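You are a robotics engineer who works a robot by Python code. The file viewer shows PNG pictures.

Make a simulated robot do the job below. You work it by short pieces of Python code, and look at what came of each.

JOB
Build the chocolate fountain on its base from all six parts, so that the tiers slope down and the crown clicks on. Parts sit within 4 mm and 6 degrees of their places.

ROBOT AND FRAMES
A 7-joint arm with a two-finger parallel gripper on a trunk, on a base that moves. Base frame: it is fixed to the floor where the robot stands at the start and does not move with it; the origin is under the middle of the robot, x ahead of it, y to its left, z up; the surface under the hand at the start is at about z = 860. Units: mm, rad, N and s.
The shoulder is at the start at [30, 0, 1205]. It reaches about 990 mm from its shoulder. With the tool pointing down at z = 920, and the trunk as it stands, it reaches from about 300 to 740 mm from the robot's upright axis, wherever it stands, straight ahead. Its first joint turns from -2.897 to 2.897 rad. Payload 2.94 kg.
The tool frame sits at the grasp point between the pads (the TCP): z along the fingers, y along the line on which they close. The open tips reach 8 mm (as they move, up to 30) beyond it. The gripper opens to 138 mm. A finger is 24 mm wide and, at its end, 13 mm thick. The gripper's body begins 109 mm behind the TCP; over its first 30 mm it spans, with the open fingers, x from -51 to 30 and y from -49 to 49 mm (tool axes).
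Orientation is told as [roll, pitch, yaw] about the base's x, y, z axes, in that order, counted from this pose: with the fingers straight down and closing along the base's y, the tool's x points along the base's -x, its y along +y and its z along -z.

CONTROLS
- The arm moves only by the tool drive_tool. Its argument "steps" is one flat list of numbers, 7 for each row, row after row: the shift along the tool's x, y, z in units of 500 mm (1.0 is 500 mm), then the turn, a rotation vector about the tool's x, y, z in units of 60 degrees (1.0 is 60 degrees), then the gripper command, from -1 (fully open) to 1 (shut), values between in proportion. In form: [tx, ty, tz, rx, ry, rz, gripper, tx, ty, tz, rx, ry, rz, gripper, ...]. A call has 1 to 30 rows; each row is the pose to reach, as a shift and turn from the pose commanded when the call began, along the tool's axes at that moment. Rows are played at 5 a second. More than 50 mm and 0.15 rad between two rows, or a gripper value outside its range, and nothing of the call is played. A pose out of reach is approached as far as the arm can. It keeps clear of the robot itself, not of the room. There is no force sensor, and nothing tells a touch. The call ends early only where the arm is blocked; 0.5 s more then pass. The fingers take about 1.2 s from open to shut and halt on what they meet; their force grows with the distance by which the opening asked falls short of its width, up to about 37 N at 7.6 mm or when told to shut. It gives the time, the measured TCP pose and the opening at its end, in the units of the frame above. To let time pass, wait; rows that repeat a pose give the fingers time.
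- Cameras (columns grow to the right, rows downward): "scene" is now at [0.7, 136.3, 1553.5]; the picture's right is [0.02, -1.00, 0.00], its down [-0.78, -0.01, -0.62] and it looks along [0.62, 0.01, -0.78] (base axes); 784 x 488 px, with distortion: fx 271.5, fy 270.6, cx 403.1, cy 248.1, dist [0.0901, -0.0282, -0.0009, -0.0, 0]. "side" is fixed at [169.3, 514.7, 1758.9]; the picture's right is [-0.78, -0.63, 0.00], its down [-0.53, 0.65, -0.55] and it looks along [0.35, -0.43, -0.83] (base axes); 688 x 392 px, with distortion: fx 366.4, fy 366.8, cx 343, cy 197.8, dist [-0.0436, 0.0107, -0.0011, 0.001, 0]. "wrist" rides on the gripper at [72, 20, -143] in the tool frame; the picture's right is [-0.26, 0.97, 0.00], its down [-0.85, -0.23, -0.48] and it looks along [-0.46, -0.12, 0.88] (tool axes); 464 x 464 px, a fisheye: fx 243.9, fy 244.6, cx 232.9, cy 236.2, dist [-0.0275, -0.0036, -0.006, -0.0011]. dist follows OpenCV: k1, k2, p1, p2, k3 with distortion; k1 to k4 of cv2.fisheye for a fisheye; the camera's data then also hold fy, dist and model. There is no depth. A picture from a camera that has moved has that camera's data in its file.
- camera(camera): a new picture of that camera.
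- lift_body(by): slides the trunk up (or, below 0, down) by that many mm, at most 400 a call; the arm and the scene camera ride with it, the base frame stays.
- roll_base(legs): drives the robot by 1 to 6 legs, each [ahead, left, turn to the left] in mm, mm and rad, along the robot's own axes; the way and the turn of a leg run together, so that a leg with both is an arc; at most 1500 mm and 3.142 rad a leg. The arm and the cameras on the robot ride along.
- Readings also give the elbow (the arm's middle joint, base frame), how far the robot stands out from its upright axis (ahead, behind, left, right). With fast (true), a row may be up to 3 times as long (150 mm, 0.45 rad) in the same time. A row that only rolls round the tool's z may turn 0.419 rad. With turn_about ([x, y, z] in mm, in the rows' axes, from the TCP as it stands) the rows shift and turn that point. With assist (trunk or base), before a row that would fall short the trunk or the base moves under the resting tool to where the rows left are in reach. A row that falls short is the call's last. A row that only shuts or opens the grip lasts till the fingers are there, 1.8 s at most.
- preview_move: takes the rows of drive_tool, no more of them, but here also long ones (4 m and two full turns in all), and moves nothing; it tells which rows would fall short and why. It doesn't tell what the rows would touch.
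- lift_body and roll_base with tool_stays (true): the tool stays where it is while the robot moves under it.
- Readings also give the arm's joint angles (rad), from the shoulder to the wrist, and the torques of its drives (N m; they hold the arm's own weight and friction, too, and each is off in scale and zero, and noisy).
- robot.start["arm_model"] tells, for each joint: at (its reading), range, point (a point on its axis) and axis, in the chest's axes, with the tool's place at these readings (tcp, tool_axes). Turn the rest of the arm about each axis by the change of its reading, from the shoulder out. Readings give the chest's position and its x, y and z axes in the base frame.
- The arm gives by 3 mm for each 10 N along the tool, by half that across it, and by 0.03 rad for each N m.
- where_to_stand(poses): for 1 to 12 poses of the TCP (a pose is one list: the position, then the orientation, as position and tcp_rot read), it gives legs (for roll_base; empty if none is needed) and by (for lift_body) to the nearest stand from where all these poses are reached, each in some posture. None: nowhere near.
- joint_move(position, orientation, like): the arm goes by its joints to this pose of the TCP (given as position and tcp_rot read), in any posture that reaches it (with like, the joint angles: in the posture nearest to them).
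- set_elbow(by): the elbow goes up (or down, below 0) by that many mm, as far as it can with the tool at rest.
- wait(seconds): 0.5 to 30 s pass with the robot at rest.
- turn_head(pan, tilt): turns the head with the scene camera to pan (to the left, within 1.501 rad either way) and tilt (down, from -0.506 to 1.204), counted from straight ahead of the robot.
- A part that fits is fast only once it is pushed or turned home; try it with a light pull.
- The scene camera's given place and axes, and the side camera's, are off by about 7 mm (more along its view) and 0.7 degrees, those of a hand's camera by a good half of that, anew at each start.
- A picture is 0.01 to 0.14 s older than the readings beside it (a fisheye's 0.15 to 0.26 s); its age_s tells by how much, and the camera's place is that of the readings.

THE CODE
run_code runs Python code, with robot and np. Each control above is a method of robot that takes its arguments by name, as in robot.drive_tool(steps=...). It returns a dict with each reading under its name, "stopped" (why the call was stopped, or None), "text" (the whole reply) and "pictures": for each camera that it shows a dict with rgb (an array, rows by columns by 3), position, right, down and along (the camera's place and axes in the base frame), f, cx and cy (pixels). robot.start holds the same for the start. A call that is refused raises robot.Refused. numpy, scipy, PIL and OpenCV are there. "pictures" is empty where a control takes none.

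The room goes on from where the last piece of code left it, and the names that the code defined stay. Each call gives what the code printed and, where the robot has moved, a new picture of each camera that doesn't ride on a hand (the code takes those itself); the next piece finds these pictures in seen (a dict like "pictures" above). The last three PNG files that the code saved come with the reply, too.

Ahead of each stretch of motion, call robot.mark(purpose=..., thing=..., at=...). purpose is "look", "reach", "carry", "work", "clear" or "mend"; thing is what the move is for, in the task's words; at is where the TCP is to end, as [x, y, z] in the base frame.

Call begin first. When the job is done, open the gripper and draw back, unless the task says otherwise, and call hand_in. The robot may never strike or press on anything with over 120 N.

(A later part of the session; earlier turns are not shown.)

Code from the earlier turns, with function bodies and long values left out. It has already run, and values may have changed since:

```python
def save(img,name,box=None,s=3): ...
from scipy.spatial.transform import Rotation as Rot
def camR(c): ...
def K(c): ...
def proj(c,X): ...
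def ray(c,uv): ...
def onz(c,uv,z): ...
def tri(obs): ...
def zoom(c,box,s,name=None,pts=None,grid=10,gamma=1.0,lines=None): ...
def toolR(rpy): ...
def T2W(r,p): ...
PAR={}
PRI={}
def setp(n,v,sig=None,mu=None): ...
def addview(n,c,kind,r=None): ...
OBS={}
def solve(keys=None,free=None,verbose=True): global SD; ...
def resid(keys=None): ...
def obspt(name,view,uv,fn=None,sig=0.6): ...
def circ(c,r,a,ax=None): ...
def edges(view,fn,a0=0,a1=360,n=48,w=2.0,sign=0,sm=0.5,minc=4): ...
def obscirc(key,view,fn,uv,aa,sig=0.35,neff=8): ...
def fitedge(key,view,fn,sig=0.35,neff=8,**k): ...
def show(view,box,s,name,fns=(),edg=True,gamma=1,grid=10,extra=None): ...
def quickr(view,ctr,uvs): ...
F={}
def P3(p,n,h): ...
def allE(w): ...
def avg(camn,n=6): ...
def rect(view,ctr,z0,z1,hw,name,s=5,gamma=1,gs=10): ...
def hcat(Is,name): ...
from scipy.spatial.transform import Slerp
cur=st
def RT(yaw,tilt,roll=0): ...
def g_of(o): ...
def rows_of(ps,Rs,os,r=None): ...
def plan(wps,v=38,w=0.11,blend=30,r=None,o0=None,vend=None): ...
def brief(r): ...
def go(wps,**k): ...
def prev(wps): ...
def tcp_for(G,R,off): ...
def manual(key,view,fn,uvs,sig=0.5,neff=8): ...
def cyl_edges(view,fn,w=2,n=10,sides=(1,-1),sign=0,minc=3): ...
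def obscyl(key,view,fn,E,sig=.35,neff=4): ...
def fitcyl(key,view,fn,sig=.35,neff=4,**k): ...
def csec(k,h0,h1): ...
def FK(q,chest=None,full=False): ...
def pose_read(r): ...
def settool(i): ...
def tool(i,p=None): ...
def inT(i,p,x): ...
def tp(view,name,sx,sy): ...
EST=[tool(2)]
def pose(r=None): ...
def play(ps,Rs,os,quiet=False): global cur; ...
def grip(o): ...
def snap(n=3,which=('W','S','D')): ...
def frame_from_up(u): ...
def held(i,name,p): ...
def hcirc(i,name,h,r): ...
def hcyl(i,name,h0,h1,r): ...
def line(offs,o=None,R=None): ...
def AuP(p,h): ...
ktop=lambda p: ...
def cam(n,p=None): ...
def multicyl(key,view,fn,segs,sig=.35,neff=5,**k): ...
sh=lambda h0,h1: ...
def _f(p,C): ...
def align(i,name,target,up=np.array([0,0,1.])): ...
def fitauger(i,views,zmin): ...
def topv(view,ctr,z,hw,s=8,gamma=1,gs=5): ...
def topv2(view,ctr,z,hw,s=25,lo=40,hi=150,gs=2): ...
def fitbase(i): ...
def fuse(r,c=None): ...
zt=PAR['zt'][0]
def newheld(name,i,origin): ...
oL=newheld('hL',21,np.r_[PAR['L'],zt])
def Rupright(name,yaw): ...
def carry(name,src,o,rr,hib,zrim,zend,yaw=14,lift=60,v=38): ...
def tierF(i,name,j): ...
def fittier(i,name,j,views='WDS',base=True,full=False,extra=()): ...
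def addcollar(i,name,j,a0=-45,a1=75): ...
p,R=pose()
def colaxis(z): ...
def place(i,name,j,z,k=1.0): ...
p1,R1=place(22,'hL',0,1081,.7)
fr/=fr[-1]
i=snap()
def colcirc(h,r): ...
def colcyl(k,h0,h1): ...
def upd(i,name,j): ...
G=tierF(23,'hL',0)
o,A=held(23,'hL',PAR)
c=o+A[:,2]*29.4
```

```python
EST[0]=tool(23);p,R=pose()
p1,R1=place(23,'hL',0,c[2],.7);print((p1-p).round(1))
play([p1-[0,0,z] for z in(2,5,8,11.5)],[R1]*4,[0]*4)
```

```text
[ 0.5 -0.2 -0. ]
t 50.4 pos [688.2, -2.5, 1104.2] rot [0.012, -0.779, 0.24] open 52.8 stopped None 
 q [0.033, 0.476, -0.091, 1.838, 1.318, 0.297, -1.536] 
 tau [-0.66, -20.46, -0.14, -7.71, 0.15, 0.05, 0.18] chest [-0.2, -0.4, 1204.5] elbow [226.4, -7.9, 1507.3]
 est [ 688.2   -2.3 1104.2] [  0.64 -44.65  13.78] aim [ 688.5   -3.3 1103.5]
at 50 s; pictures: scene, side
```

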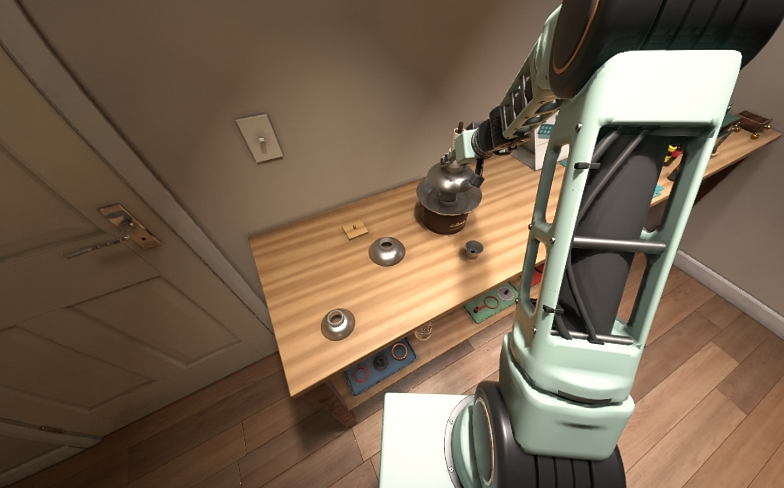

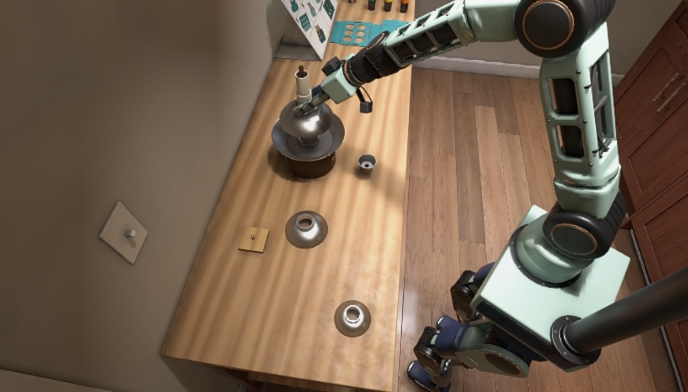

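```python
line([[0.2,-0.2,-z] for z in(5,14,24,34,42,47,51)])
i=snap()
G=tierF(i,'hL',0)
o,A=held(i,'hL',PAR);print((o+A[:,2]*29.4).round(1),A[:,2].round(3))
show('W24',(60,0,360,380),3,'a.png',[G['rim'],upd(i,'hL',0),F['bowl'],F['Ct'],F['Cs1'],F['Cs2']],gamma=.8,grid=0)
```

```text
t 52.1 pos [689.2, -3.4, 1056.1] rot [0.006, -0.784, 0.242] open 52.8 stopped None 
 q [0.124, 0.565, 0.021, 1.862, 1.709, 0.243, -1.972] 
 tau [-0.87, -18.24, -0.24, -5.9, 0.02, 0.46, 0.27] chest [-0.9, -0.4, 1204.6] elbow [249.3, -26.9, 1492.9]
 est [ 689.2   -3.6 1056. ] [  0.38 -44.91  13.81] aim [ 688.4   -2.5 1053.2]
snap 24 [ 688.7   -3.2 1055.9] [0.8 0.6 0.2]
[6.9930e+02 1.0000e-01 1.0213e+03] [-0.006  0.001  1.   ]
at 52 s; pictures: scene, side, a.png
```

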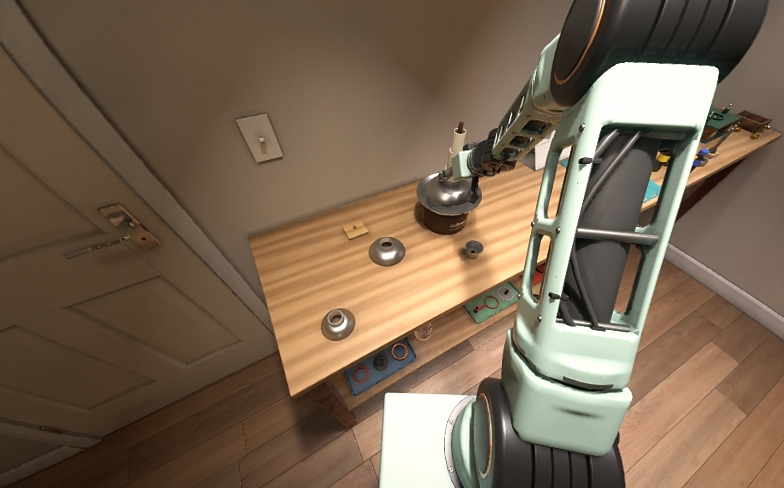

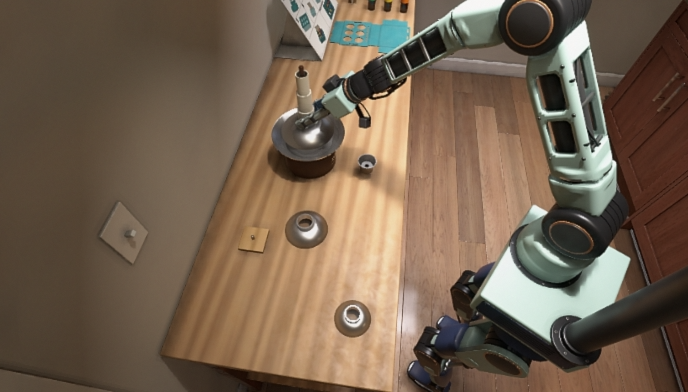

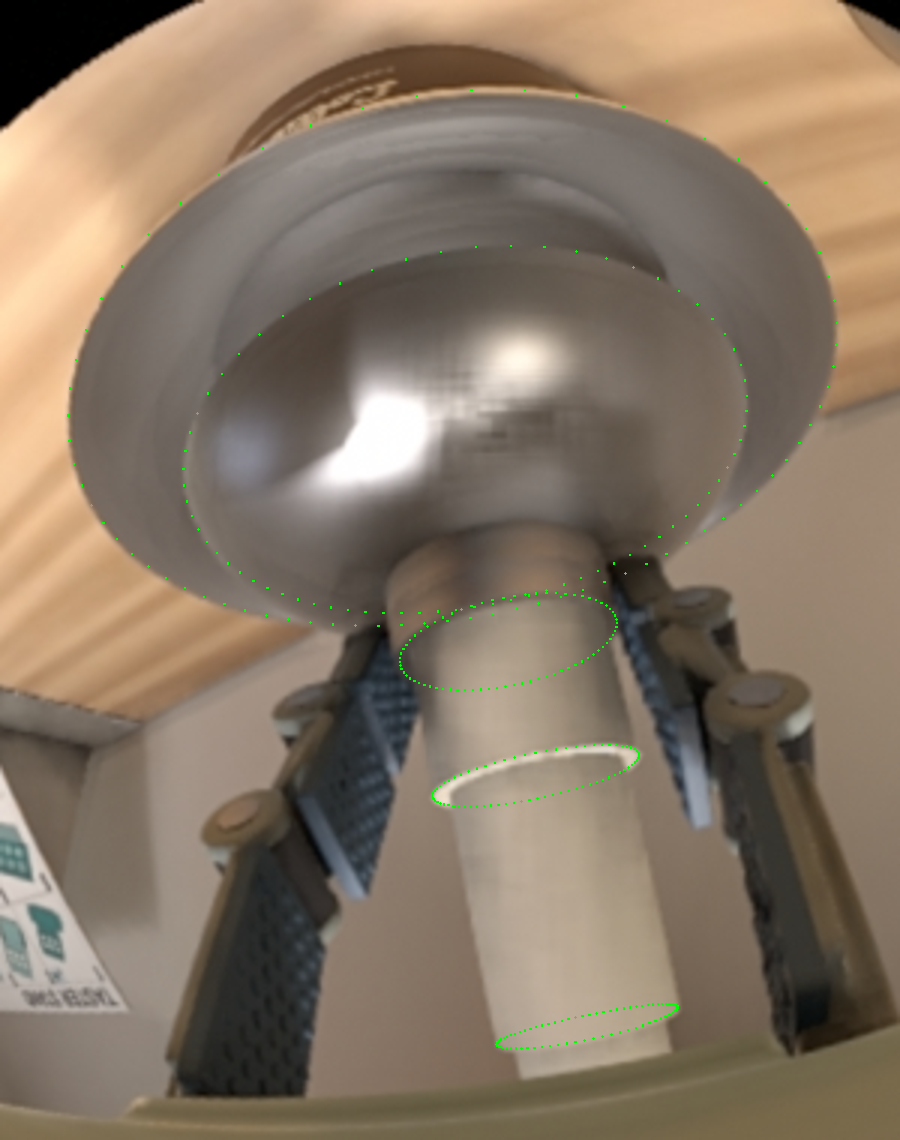

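```python
p,R=pose();back=p-R[:,2]*85+[0,0,3]
RM=RT(20,30);GM=np.r_[PAR['M'],zt+PAR['hcb'][1]+3.5];pM=tcp_for(GM,RM,[9.5,0,29.2]);preM=pM-RM[:,2]*75
via=np.array([540,110,1085.])
wps=[(via,RT(18,36),72),(preM,RM,72)]
prev([(back,R,74)]+wps+[(pM,RM,66)]);print(back,preM)
robot.mark(purpose='clear',thing='large tier',at=[float(x) for x in back])
ps,Rs,os=plan([(p-R[:,2]*85,R,76)],v=32,o0=76)
play([p+[0,0,2.5],p+[0,0,3]]+list(ps+[0,0,3]),[R,R]+Rs,[66,76]+list(os))
robot.mark(purpose='reach',thing='middle tier',at=[float(x) for x in pM])
go(wps,v=38,blend=50)
i=snap()
show('W25',(0,0,464,464),2,'a.png',[F['Mrim'],F['Mco'],F['bowl']],grid=0)
```

```text
every row is in reach
[ 630.58501401  -18.07997758 1119.17884313] [504.35998023 180.05293468 988.10018256]
t 54.1 pos [631.1, -18.4, 1116.6] rot [0.007, -0.782, 0.242] open 76.1 stopped None 
 q [0.14, 0.33, -0.021, 2.03, 1.436, 0.291, -1.719] 
 tau [-1.08, -16.26, -0.13, -7.31, 0.12, 0.37, 0.17] chest [-0.3, -0.4, 1204.5] elbow [179.0, -21.8, 1532.3]
 est [ 630.7  -18.9 1116.7] [  0.3  -44.82  13.89] aim [ 630.6  -18.1 1119.2]
t 56.4 pos [504.6, 182.4, 988.2] rot [0.006, -0.525, 0.343] open 72.8 stopped None 
 q [-0.166, 0.435, 0.227, 2.238, 1.073, -0.103, -1.094] 
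 tau [-0.45, -16.18, 1.03, -4.95, -0.2, -0.25, 0.16] chest [-0.4, -0.2, 1204.6] elbow [208.4, 37.4, 1516.6]
 est [504.2 181.6 988.1] [  0.34 -30.09  19.68] aim [504.4 180.1 988.1]
snap 25 [503.9 182.  987.9] [0.5 0.9 0.3]
at 56 s; pictures: scene, side, a.png
```

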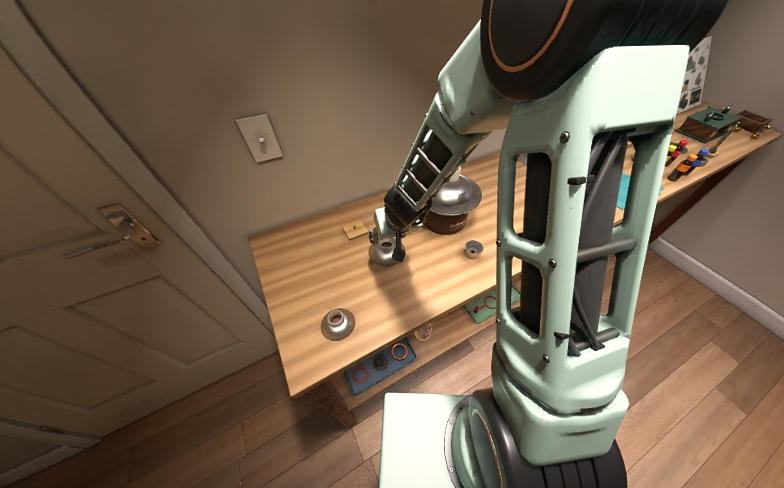

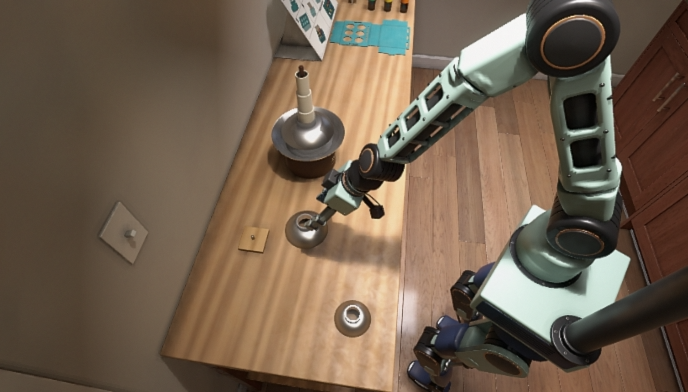

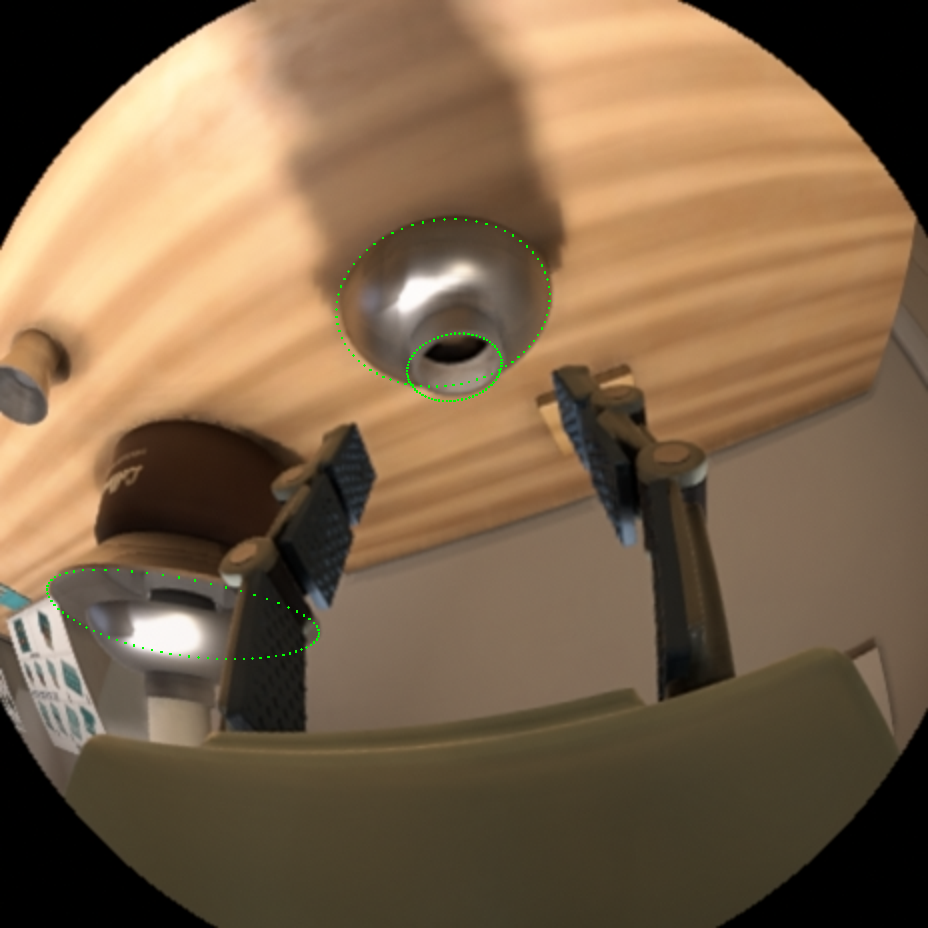

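```python
F['Mct']=lambda p:(P3(p,'M',p['hts'][1]),p['cot'][1])
fitedge('Mco','W19',F['Mct'],a0=-80,a1=85,n=30,w=2,neff=4,sig=.6);fitedge('Mco','W7',F['Mct'],a0=-90,a1=130,n=24,neff=3,w=1.5,sig=.7,sign=-1)
for it in range(2):
    fitedge('Mrim','W25',F['Mrim'],a0=80,a1=320,w=2.5,sig=.5);fitedge('Mco','W25',F['Mct'],a0=-20,a1=60,n=20,w=2.5,neff=3,sig=.5)
    fitedge('Mib','W25',F['Mib'],a0=-20,a1=60,n=20,w=4,neff=3,sig=.5,sign=1)
    fitedge('bowl','W25',F['bowl'],a0=160,a1=260,w=2,neff=3,sig=.7,n=20)
    solve([k for k in OBS if k.endswith('W25') or k.startswith('M')],verbose=False,free=['t25','M','hts','cot','hib','hcb','coli'])
resid([k for k in OBS if k.endswith('W25')])
for k in('t25','M','hts','hcb','hib','cot','coli'):print(k,PAR[k].round(3),SD[k].round(3))
show('W25',(160,100,290,210),8,'a.png',[F[k] for k in('Mrim','Mct','Mcb','Mib')],gamma=.8,grid=0)
rect('W25',PAR['Cr'],840,925,40,'b.png',10,.8,gs=5)
zoom(cam('W25'),(0,155,50,220),14,'c.png',gamma=.8)
```

```text
Mrim@W25 ('rms', 0.42, 45)
Mco@W25 ('rms', 0.99, 17)
Mib@W25 ('rms', 0.13, 20)
bowl@W25 ('rms', 0.56, 17)
t25 [-1.000e-03 -1.000e-03 -1.000e-03  1.178e+00 -1.170e+00  1.767e+00] [0.001 0.001 0.001 0.359 0.322 0.4  ]
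M [545.581 195.24 ] [0.197 0.184]
hts [48.    46.085 42.   ] [20.     0.412 20.   ]
hcb [31.    29.935 25.   ] [8.    0.547 8.   ]
hib [29.    25.403 23.   ] [8.    0.813 8.   ]
cot [26.    22.627 19.   ] [2.    0.455 2.   ]
coli [24.   19.56 16.6 ] [3.    0.551 3.   ]
at 56 s; pictures: a.png, b.png, c.png
```

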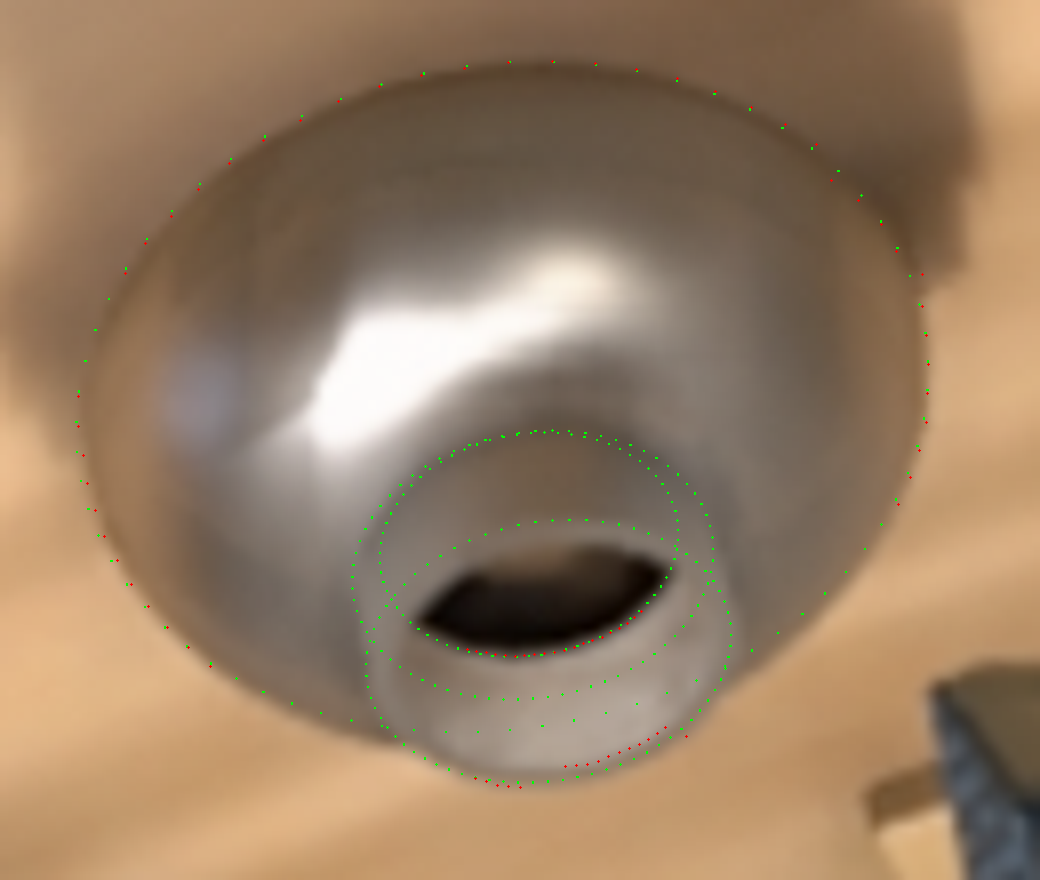

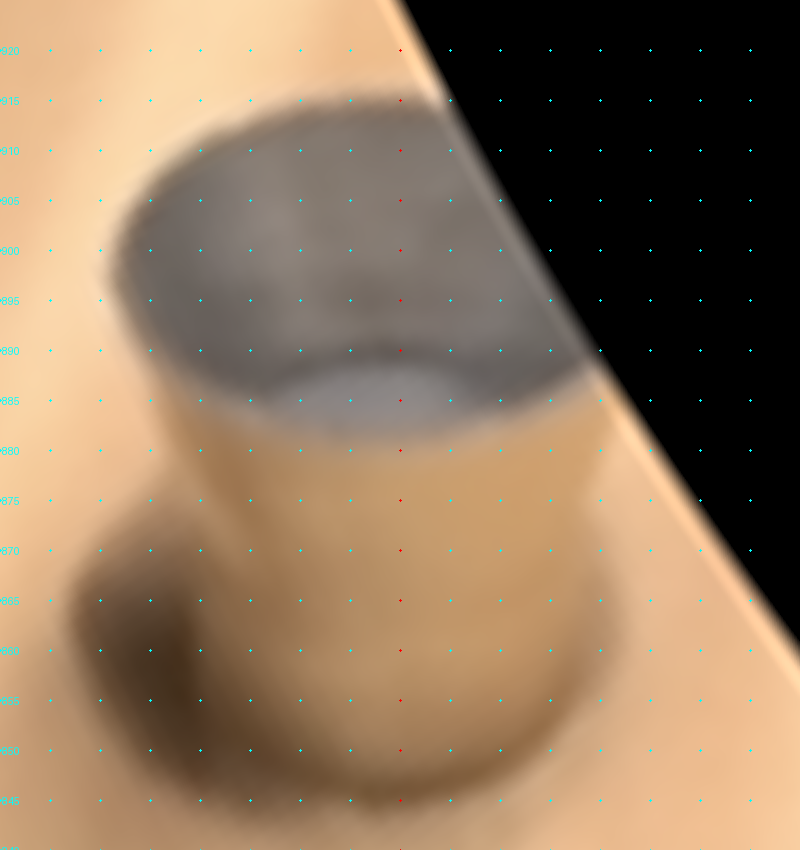

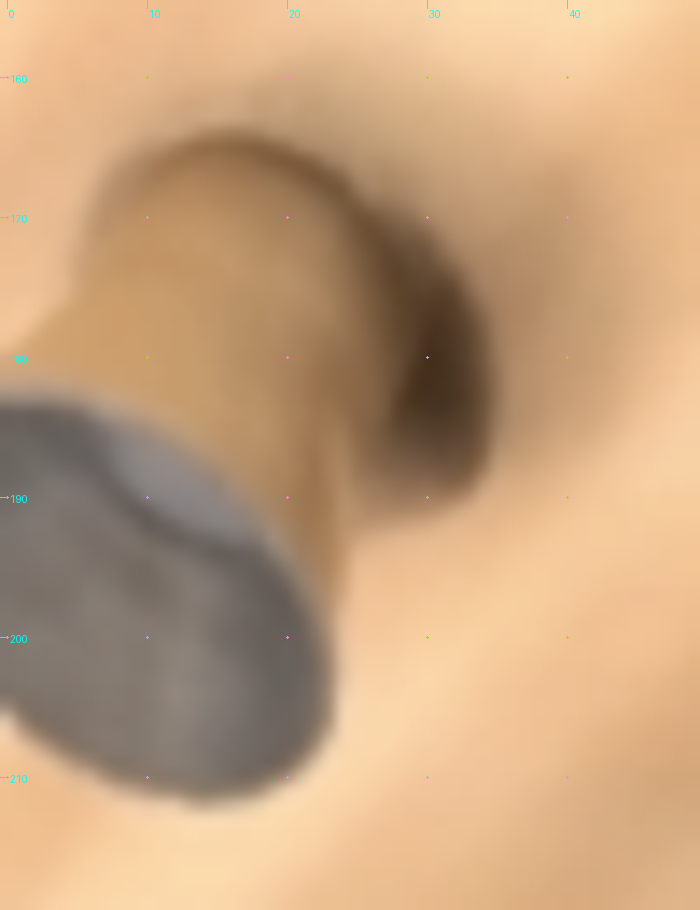

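```python
manual('Mco','W25',F['Mct'],[(212,193.7),(218,196.8),(225,198.1),(232,197.8),(240,195.4),(246,191.5)],.5,4)
solve([k for k in OBS if k.endswith('W25') or k.startswith('M')],verbose=False,free=['t25','M','hts','cot','hib','hcb','coli'])
for k in('t25','M','hts','hcb','hib','cot','coli'):print(k,PAR[k].round(3))
EST[0]=tool(25)
GM=np.r_[PAR['M'],zt+PAR['hcb'][1]+3.5];pM=tcp_for(GM,RM,[9.5,0,29.0])
go([(pM,RM,64)],v=24)
i=snap()
for it in range(2):
    fitedge('Mrim','W26',F['Mrim'],a0=80,a1=320,w=3,sig=.5);fitedge('Mib','W26',F['Mib'],a0=-10,a1=50,n=20,w=4,neff=3,sig=.5,sign=1)
    solve([k for k in OBS if k.endswith('W26')],verbose=False,free=['t26'])
p,R=tool(26);print('tip',inT(26,PAR,[9.5,0,29]).round(1),'aim',GM.round(1),((GM-p)@R).round(1),PAR['t26'].round(3))
show('W26',(120,80,330,290),5,'a.png',[F[k] for k in('Mrim','Mct','Mcb')],gamma=.8,grid=0)
```

```text
t25 [-1.000e-03 -1.000e-03 -1.000e-03  1.119e+00 -1.417e+00  1.229e+00]
M [545.495 195.272]
hts [48.    46.526 42.   ]
hcb [31.    29.996 25.   ]
hib [29.   24.48 23.  ]
cot [26.    23.001 19.   ]
coli [24.    19.805 16.6  ]
t 58.0 pos [537.2, 195.5, 923.3] rot [0.01, -0.522, 0.352] open 64.5 stopped None 
 q [-0.037, 0.691, 0.384, 2.107, 0.92, -0.243, -1.038] 
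 tau [-0.27, -16.66, 0.49, -4.4, -0.11, -0.89, 0.07] chest [-1.5, 0.1, 1205.6] elbow [283.5, 24.3, 1463.6]
 est [536.2 195.5 923.5] [  0.57 -29.83  20.17] aim [539.6 193.1 923.1]
snap 26 [536.1 195.9 923.6] [0.8 0.6 0.2]
tip [540.9 198.7 893.1] aim [545.5 195.3 893.3] [ 6.7 -4.8 30.4] [ 0.     0.     0.    -0.933  0.344 -0.587]
at 58 s; pictures: scene, side, a.png
```

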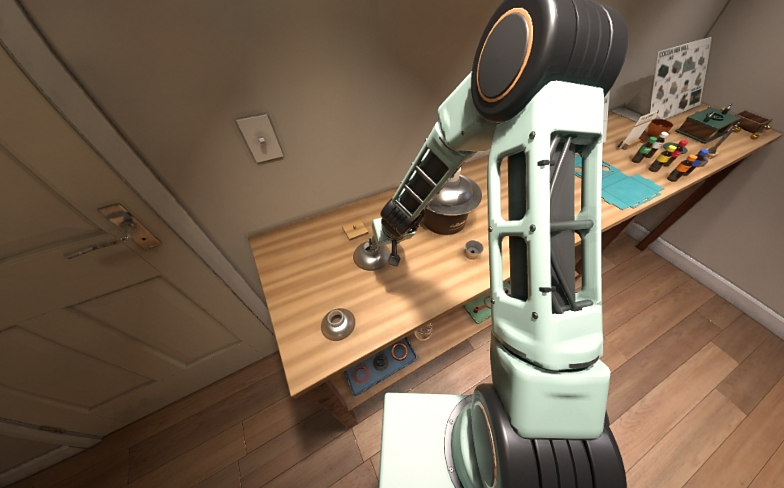

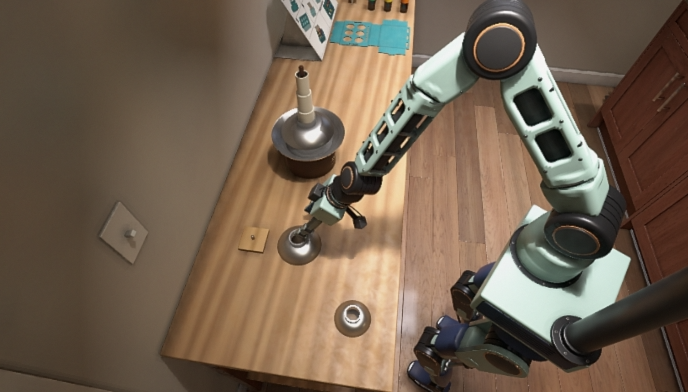

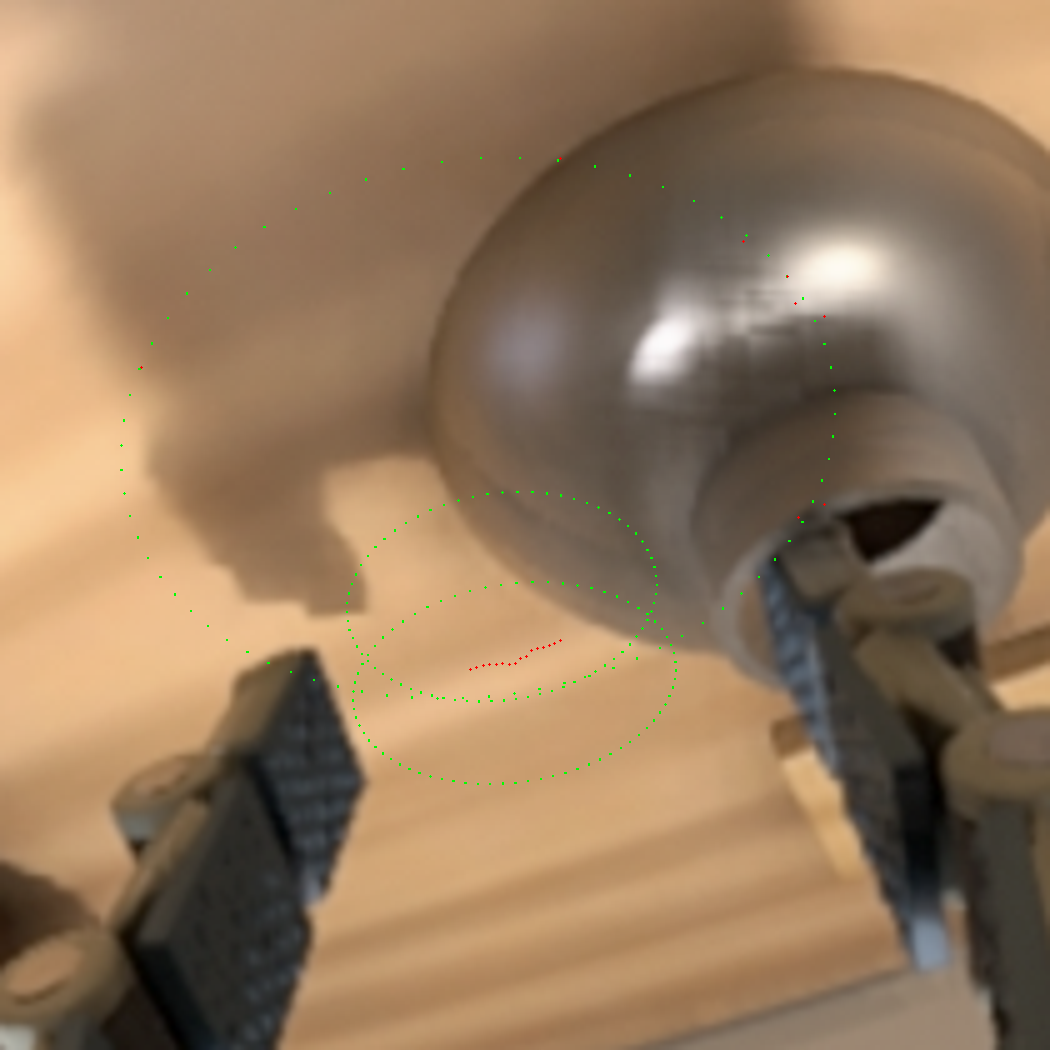

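```python
for k in list(OBS):
    if k.endswith('W26'): OBS.pop(k)
PAR['t26'][:]=0
print(cur['text'])
zoom(cam('W26'),(130,70,400,300),5,'a.png',gamma=.8)
zoom(cam('D26'),(262,195,372,275),11,'b.png',gamma=.8)
zoom(cam('S26'),(335,205,425,280),12,'c.png',gamma=.8)
```

```text
clock: 58.0
position: [537.2, 195.5, 923.3]
tcp_rot: [0.01, -0.522, 0.352]
opening: 64.5
joint angles: [-0.037, 0.691, 0.384, 2.107, 0.92, -0.243, -1.038]
joint torques: [-0.27, -16.66, 0.49, -4.4, -0.11, -0.89, 0.07]
elbow: [283.5, 24.3, 1463.6]
joints allow a turn about the tool's z of: [5.236, -5.236]
trunk travel left (down, up): [-425.0, 29.0]
robot x, y, heading: [-1.3, 2.3, 0.004]
stands out: [576.0, 283.0, 283.0, 283.0]
chest position: [-1.5, 0.1, 1205.6]
chest axes: [[1.0, 0.0001, 0.0005], [-0.0001, 1.0, 0.0], [-0.0005, 0.0, 1.0]]
head pan, tilt: [0.016, 0.899]
at 58 s; pictures: a.png, b.png, c.png
```

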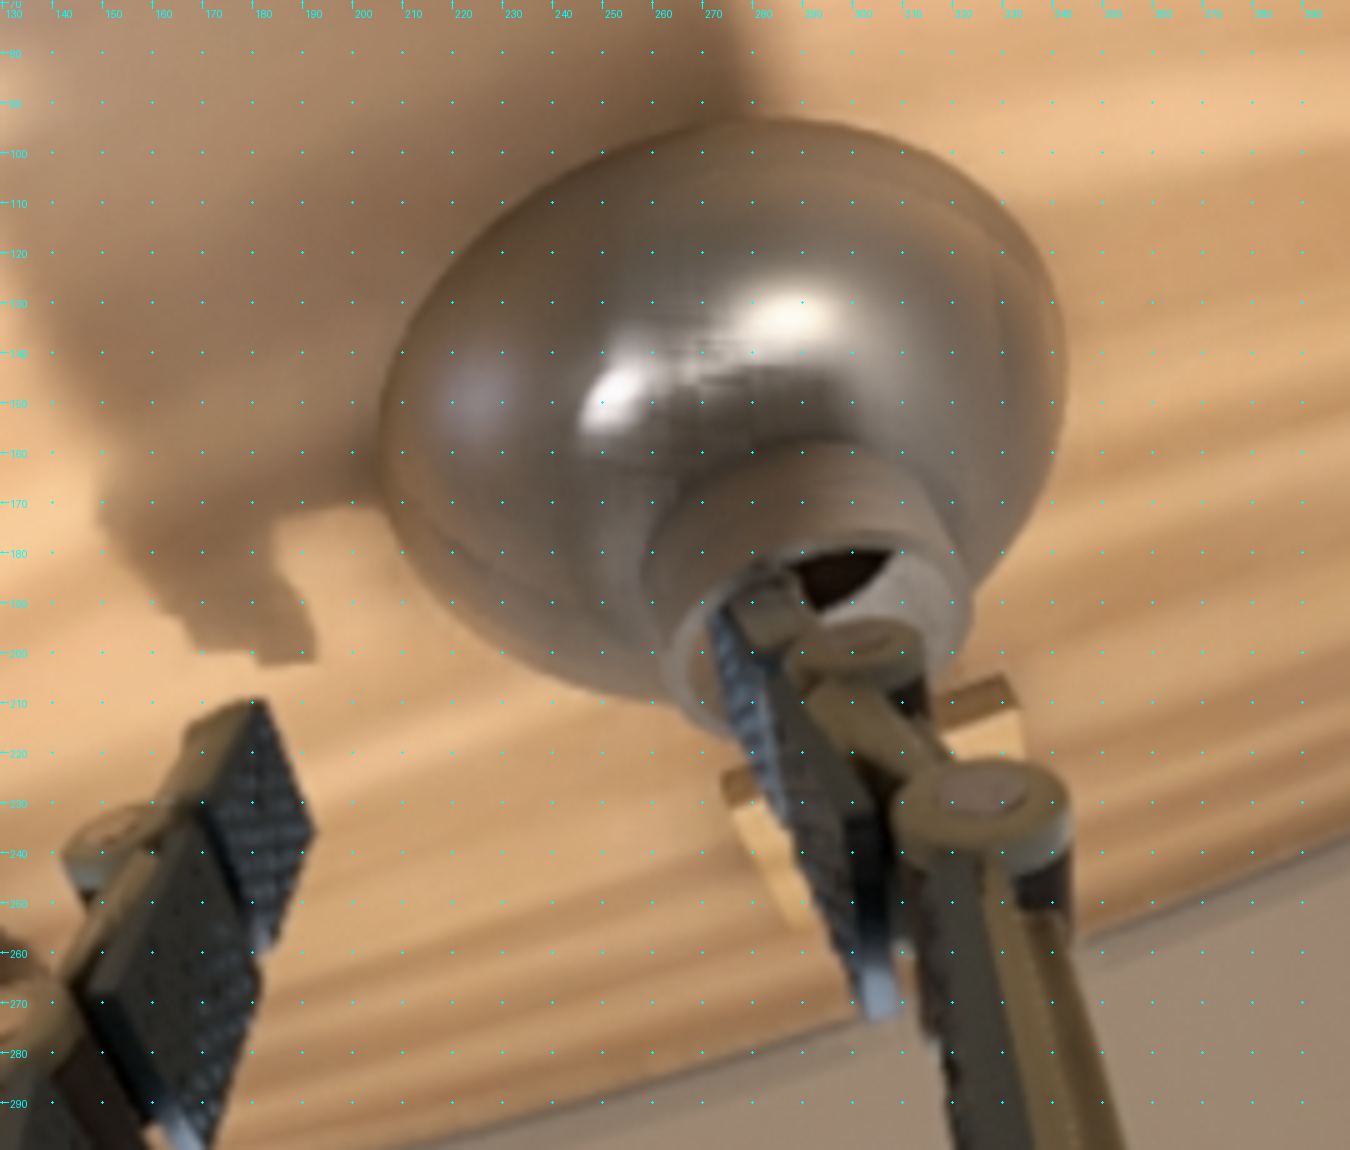

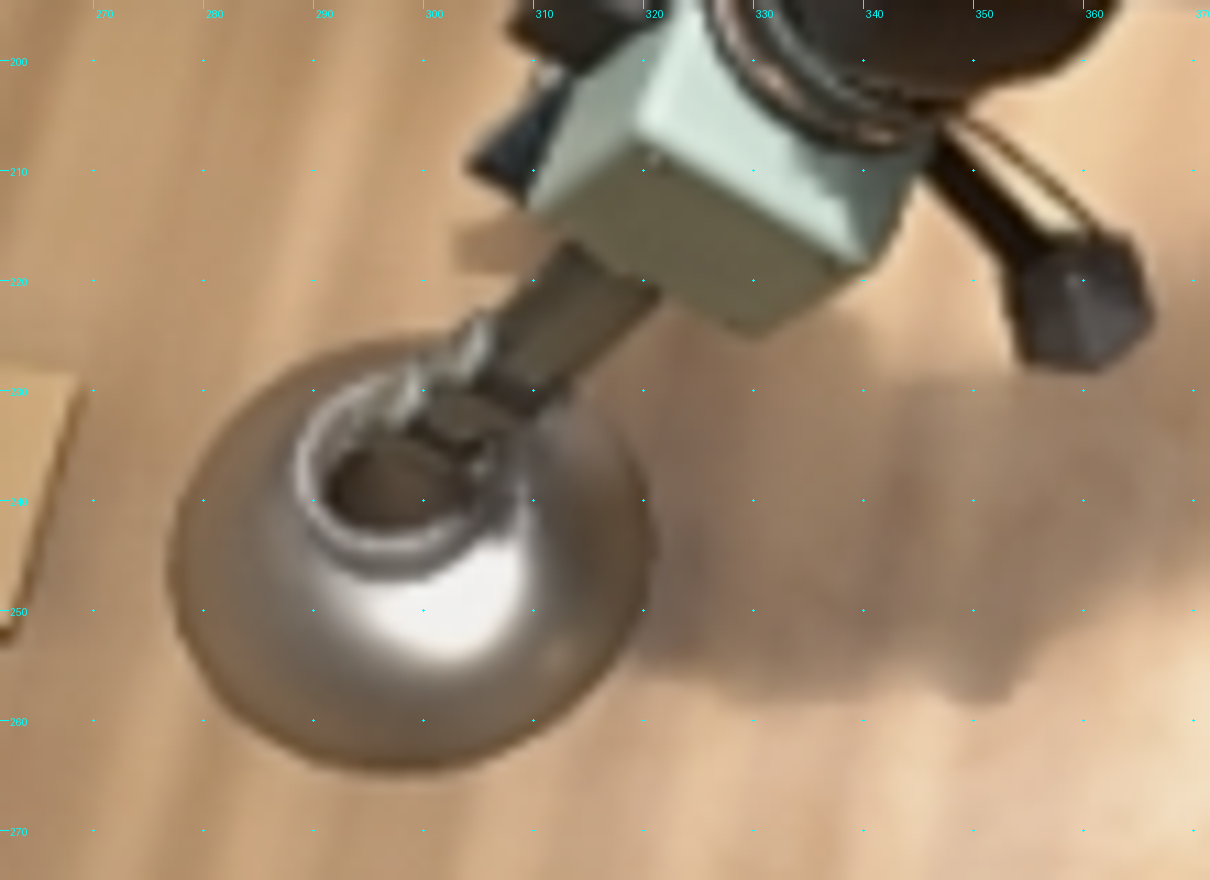

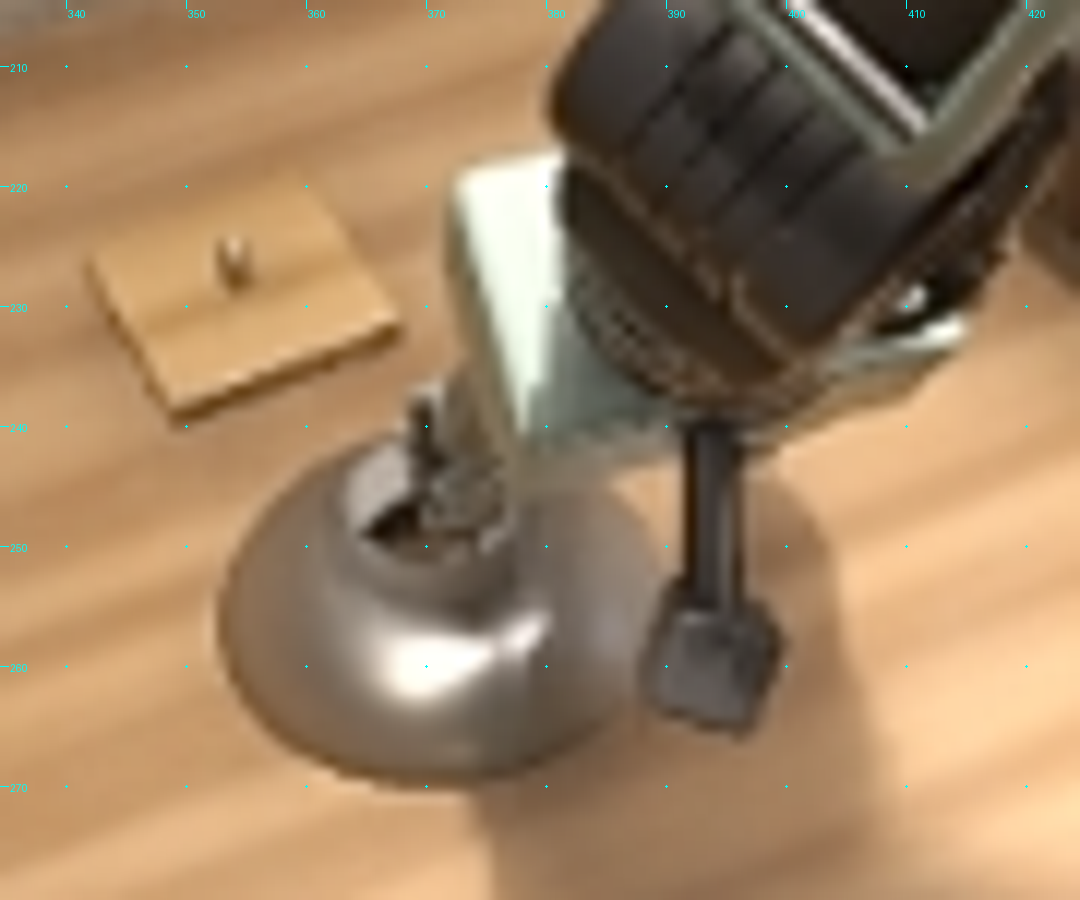

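```python
setp('M2',onz(cam('D26'),[(298.8,245)],861)[0,:2]);print(PAR['M2'])
F['M2rim']=lambda p:(P3(p,'M2',p['hrim'][0]),p['rims'][1]);F['M2ct']=lambda p:(P3(p,'M2',p['hts'][1]),p['cot'][1]);F['M2cb']=lambda p:(P3(p,'M2',p['hcb'][1]),p['colr'][1])
for it in range(3):
    fitedge('M2rim','D26',F['M2rim'],a0=0,a1=200,w=2.5,sign=1);fitedge('M2rim','S26',F['M2rim'],a0=70,a1=230,w=2.5,sign=1)
    if it: fitedge('M2rim','W26',F['M2rim'],a0=90,a1=320,w=3,sign=1,sig=.5)
    solve([k for k in OBS if k.startswith('M2')],verbose=False,free=['M2','t26'])
resid([k for k in OBS if k.startswith('M2')]);print(PAR['M2'],PAR['M2']-PAR['M'],PAR['t26'].round(3))
p,R=tool(26)
for x in([12,32.2,28],[-12,32.2,28],[12,45,28],[-12,45,28],[12,32.2,13],[12,45,13]): 
    q=inT(26,PAR,x);print(x,(q-[*PAR['M2'],zt]).round(1),np.linalg.norm(q[:2]-PAR['M2']).round(1))
show('W26',(190,80,360,250),6,'a.png',[F[k] for k in('M2rim','M2ct','M2cb')],gamma=.8,grid=0)
```

```text
[527.40616892 244.48944501]
M2rim@D26 ('rms', 0.18, 48)
M2rim@S26 ('rms', 0.21, 48)
M2rim@W26 ('rms', 0.43, 43)
[527.95941061 243.12997184] [-17.53549092  47.85771657] [-0.001 -0.    -0.     0.299 -0.833 -0.385]
[12, 32.2, 28] [  0.4 -16.4  33.4] 16.4
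[-12, 32.2, 28] [19.9 -9.2 45.3] 22.0
[12, 45, 28] [-4.1 -4.4 33.5] 6.0
[-12, 45, 28] [15.5  2.8 45.4] 15.7
[12, 32.2, 13] [ -6.6 -19.1  46.4] 20.2
[12, 45, 13] [-11.   -7.1  46.5] 13.1
at 58 s; pictures: a.png
```

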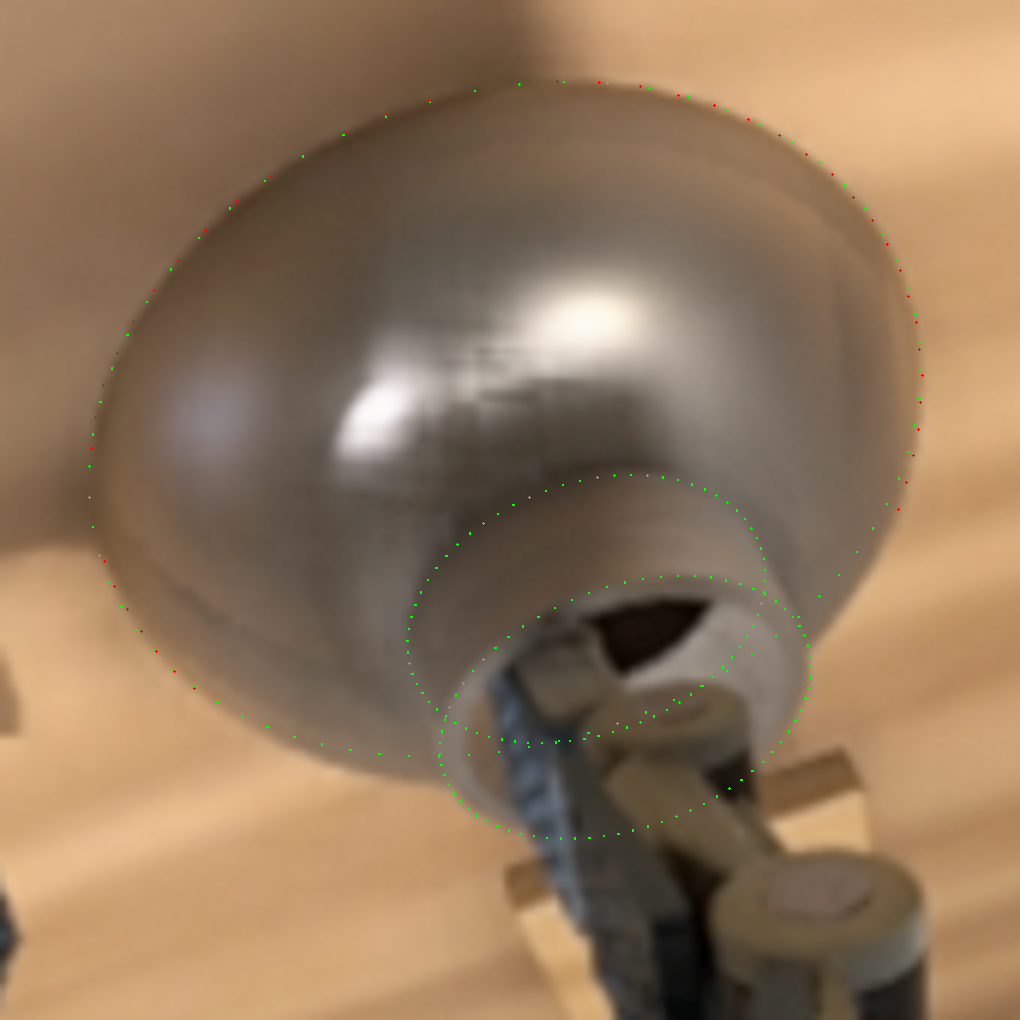

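```python
GM=np.r_[PAR['M2'],zt+PAR['hcb'][1]+3.5];RM=RT(22,30);pM=tcp_for(GM,RM,[9.5,0,29.0])
robot.mark(purpose='mend',thing='middle tier',at=[float(x) for x in pM])
p,R=tool(26);cmdoff=np.array([3.0,-2.6,-0.5])
EST[0]=(p+cmdoff,R)
pre2=pM-RM[:,2]*32
ps=[p+[0,0,5],p+[0,0,15],p+[0,0,26],p+[0,0,29]+(pre2-p-[0,0,29])*.25,p+[0,0,29]+(pre2-p-[0,0,29])*.6,p+[0,0,29]+(pre2-p-[0,0,29])*.9,pre2]
sl=Slerp([0,1],Rot.from_matrix([R,RM]))
play(ps,[sl(f).as_matrix() for f in(0,0,0,.25,.6,.9,1)],[64,64,64,66,68,70,70])
i=snap()
show('W27',(120,80,330,290),5,'a.png',[F[k] for k in('M2rim','M2ct','M2cb')],gamma=.8,grid=0)
```

```text
t 59.9 pos [506.4, 235.8, 951.5] rot [-0.004, -0.52, 0.379] open 69.2 stopped None 
 q [-0.216, 0.585, 0.318, 2.15, 1.126, -0.227, -1.112] 
 tau [-0.85, -17.12, 1.61, -5.0, -0.28, -0.29, 0.16] chest [0.1, 0.9, 1204.9] elbow [248.7, 58.6, 1485.7]
 est [506.5 237.  951.6] [ -0.17 -29.8   21.71] aim [507.3 234.8 950.9]
snap 27 [505.9 236.9 951.5] [0.8 1.  0.2]
at 60 s; pictures: scene, side, a.png
```

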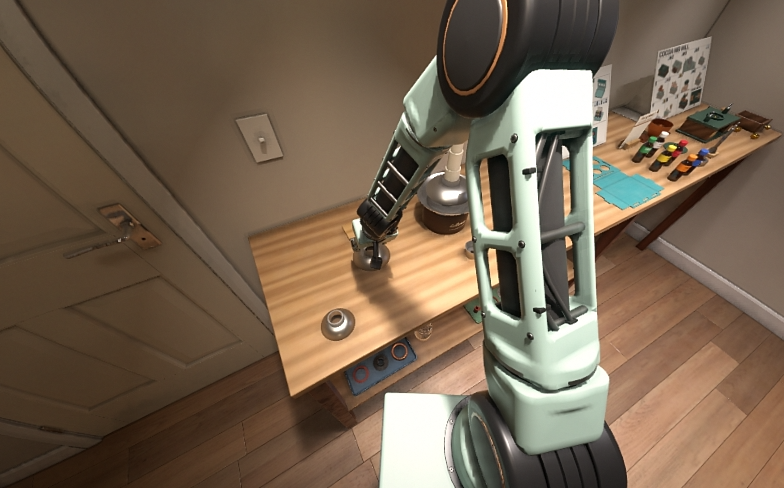

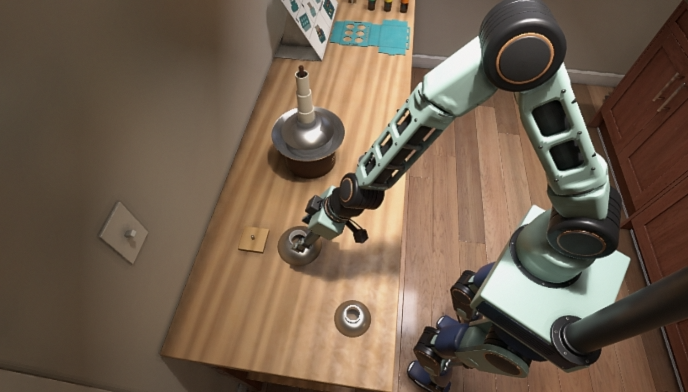

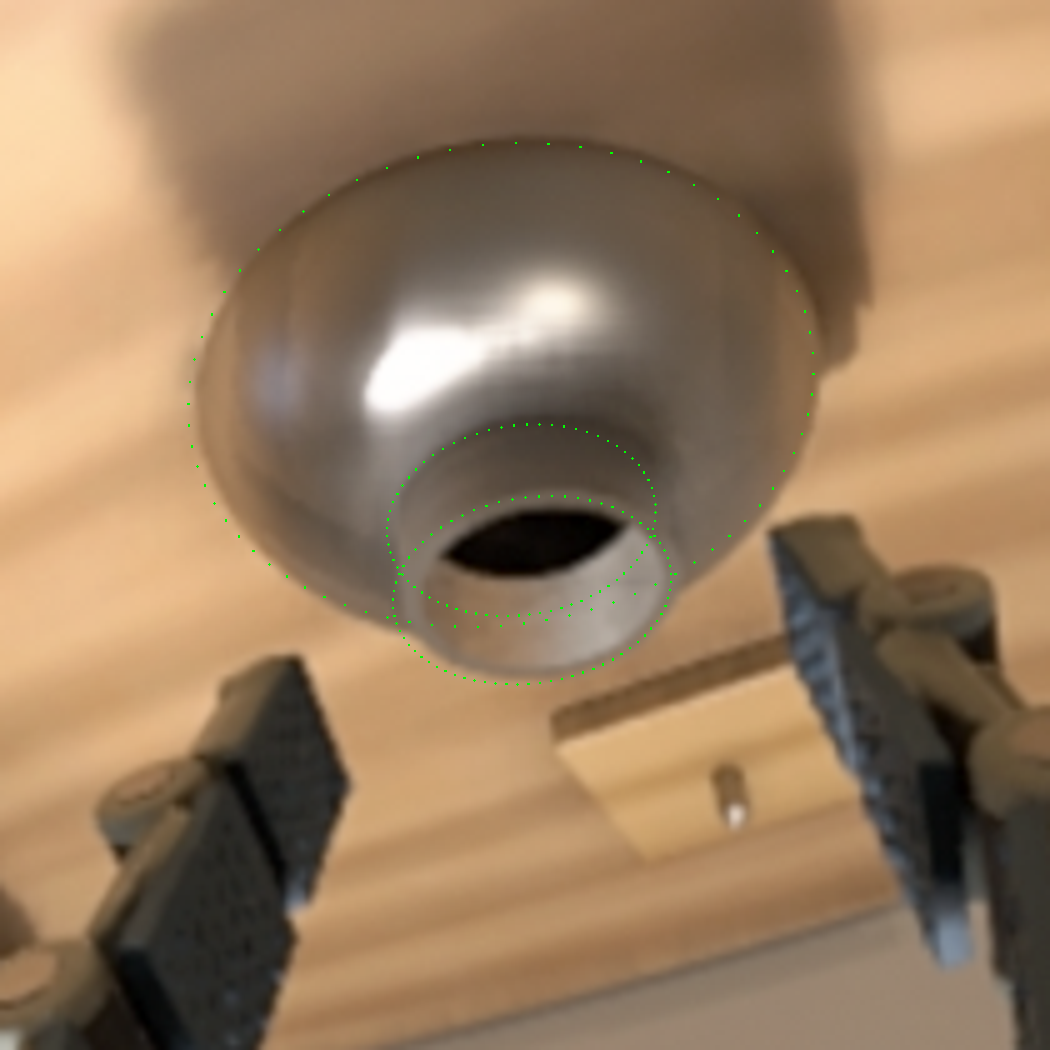

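```python
for k in list(OBS):
    if k.startswith('M2'): OBS.pop(k)
for it in range(2):
    fitedge('M2rim','W27',F['M2rim'],a0=90,a1=320,w=3,sign=1,sig=.5);fitedge('M2ct','W27',F['M2ct'],a0=-20,a1=60,n=20,w=2,neff=3,sig=.5,sign=1)
    fitedge('M2rim','D27',F['M2rim'],a0=0,a1=170,w=2,sign=1,neff=5)
    solve([k for k in OBS if k.startswith('M2')],verbose=False,free=['M2','t27'])
resid([k for k in OBS if k.startswith('M2')]);print(PAR['M2'],PAR['t27'].round(3))
EST[0]=tool(27)
GM=np.r_[PAR['M2'],zt+PAR['hcb'][1]+3.5];pM=tcp_for(GM,RM,[9.5,0,29.0])
robot.mark(purpose='reach',thing='middle tier',at=[float(x) for x in pM])
go([(pM,RM,64)],v=16)
i=snap()
show('W28',(120,80,330,290),5,'a.png',[F[k] for k in('M2rim','M2ct','M2cb')],gamma=.8,grid=0)
```

```text
M2rim@W27 ('rms', 0.29, 38)
M2ct@W27 ('rms', 0.19, 12)
M2rim@D27 ('rms', 0.31, 44)
[526.10504445 244.29668359] [-0.     0.    -0.    -0.216 -0.205 -0.355]
t 61.6 pos [520.5, 240.7, 923.6] rot [-0.007, -0.527, 0.389] open 64.8 stopped None 
 q [-0.173, 0.691, 0.363, 2.096, 1.007, -0.283, -1.047] 
 tau [-0.76, -18.45, 2.07, -4.4, -0.23, -0.43, 0.13] chest [0.2, 0.9, 1204.9] elbow [281.3, 55.6, 1463.6]
 est [521.  241.5 923.6] [ -0.41 -30.18  22.31] aim [520.3 241.9 923.1]
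snap 28 [520.8 241.8 923.2] [0.5 0.8 0.6]
at 62 s; pictures: scene, side, a.png
```

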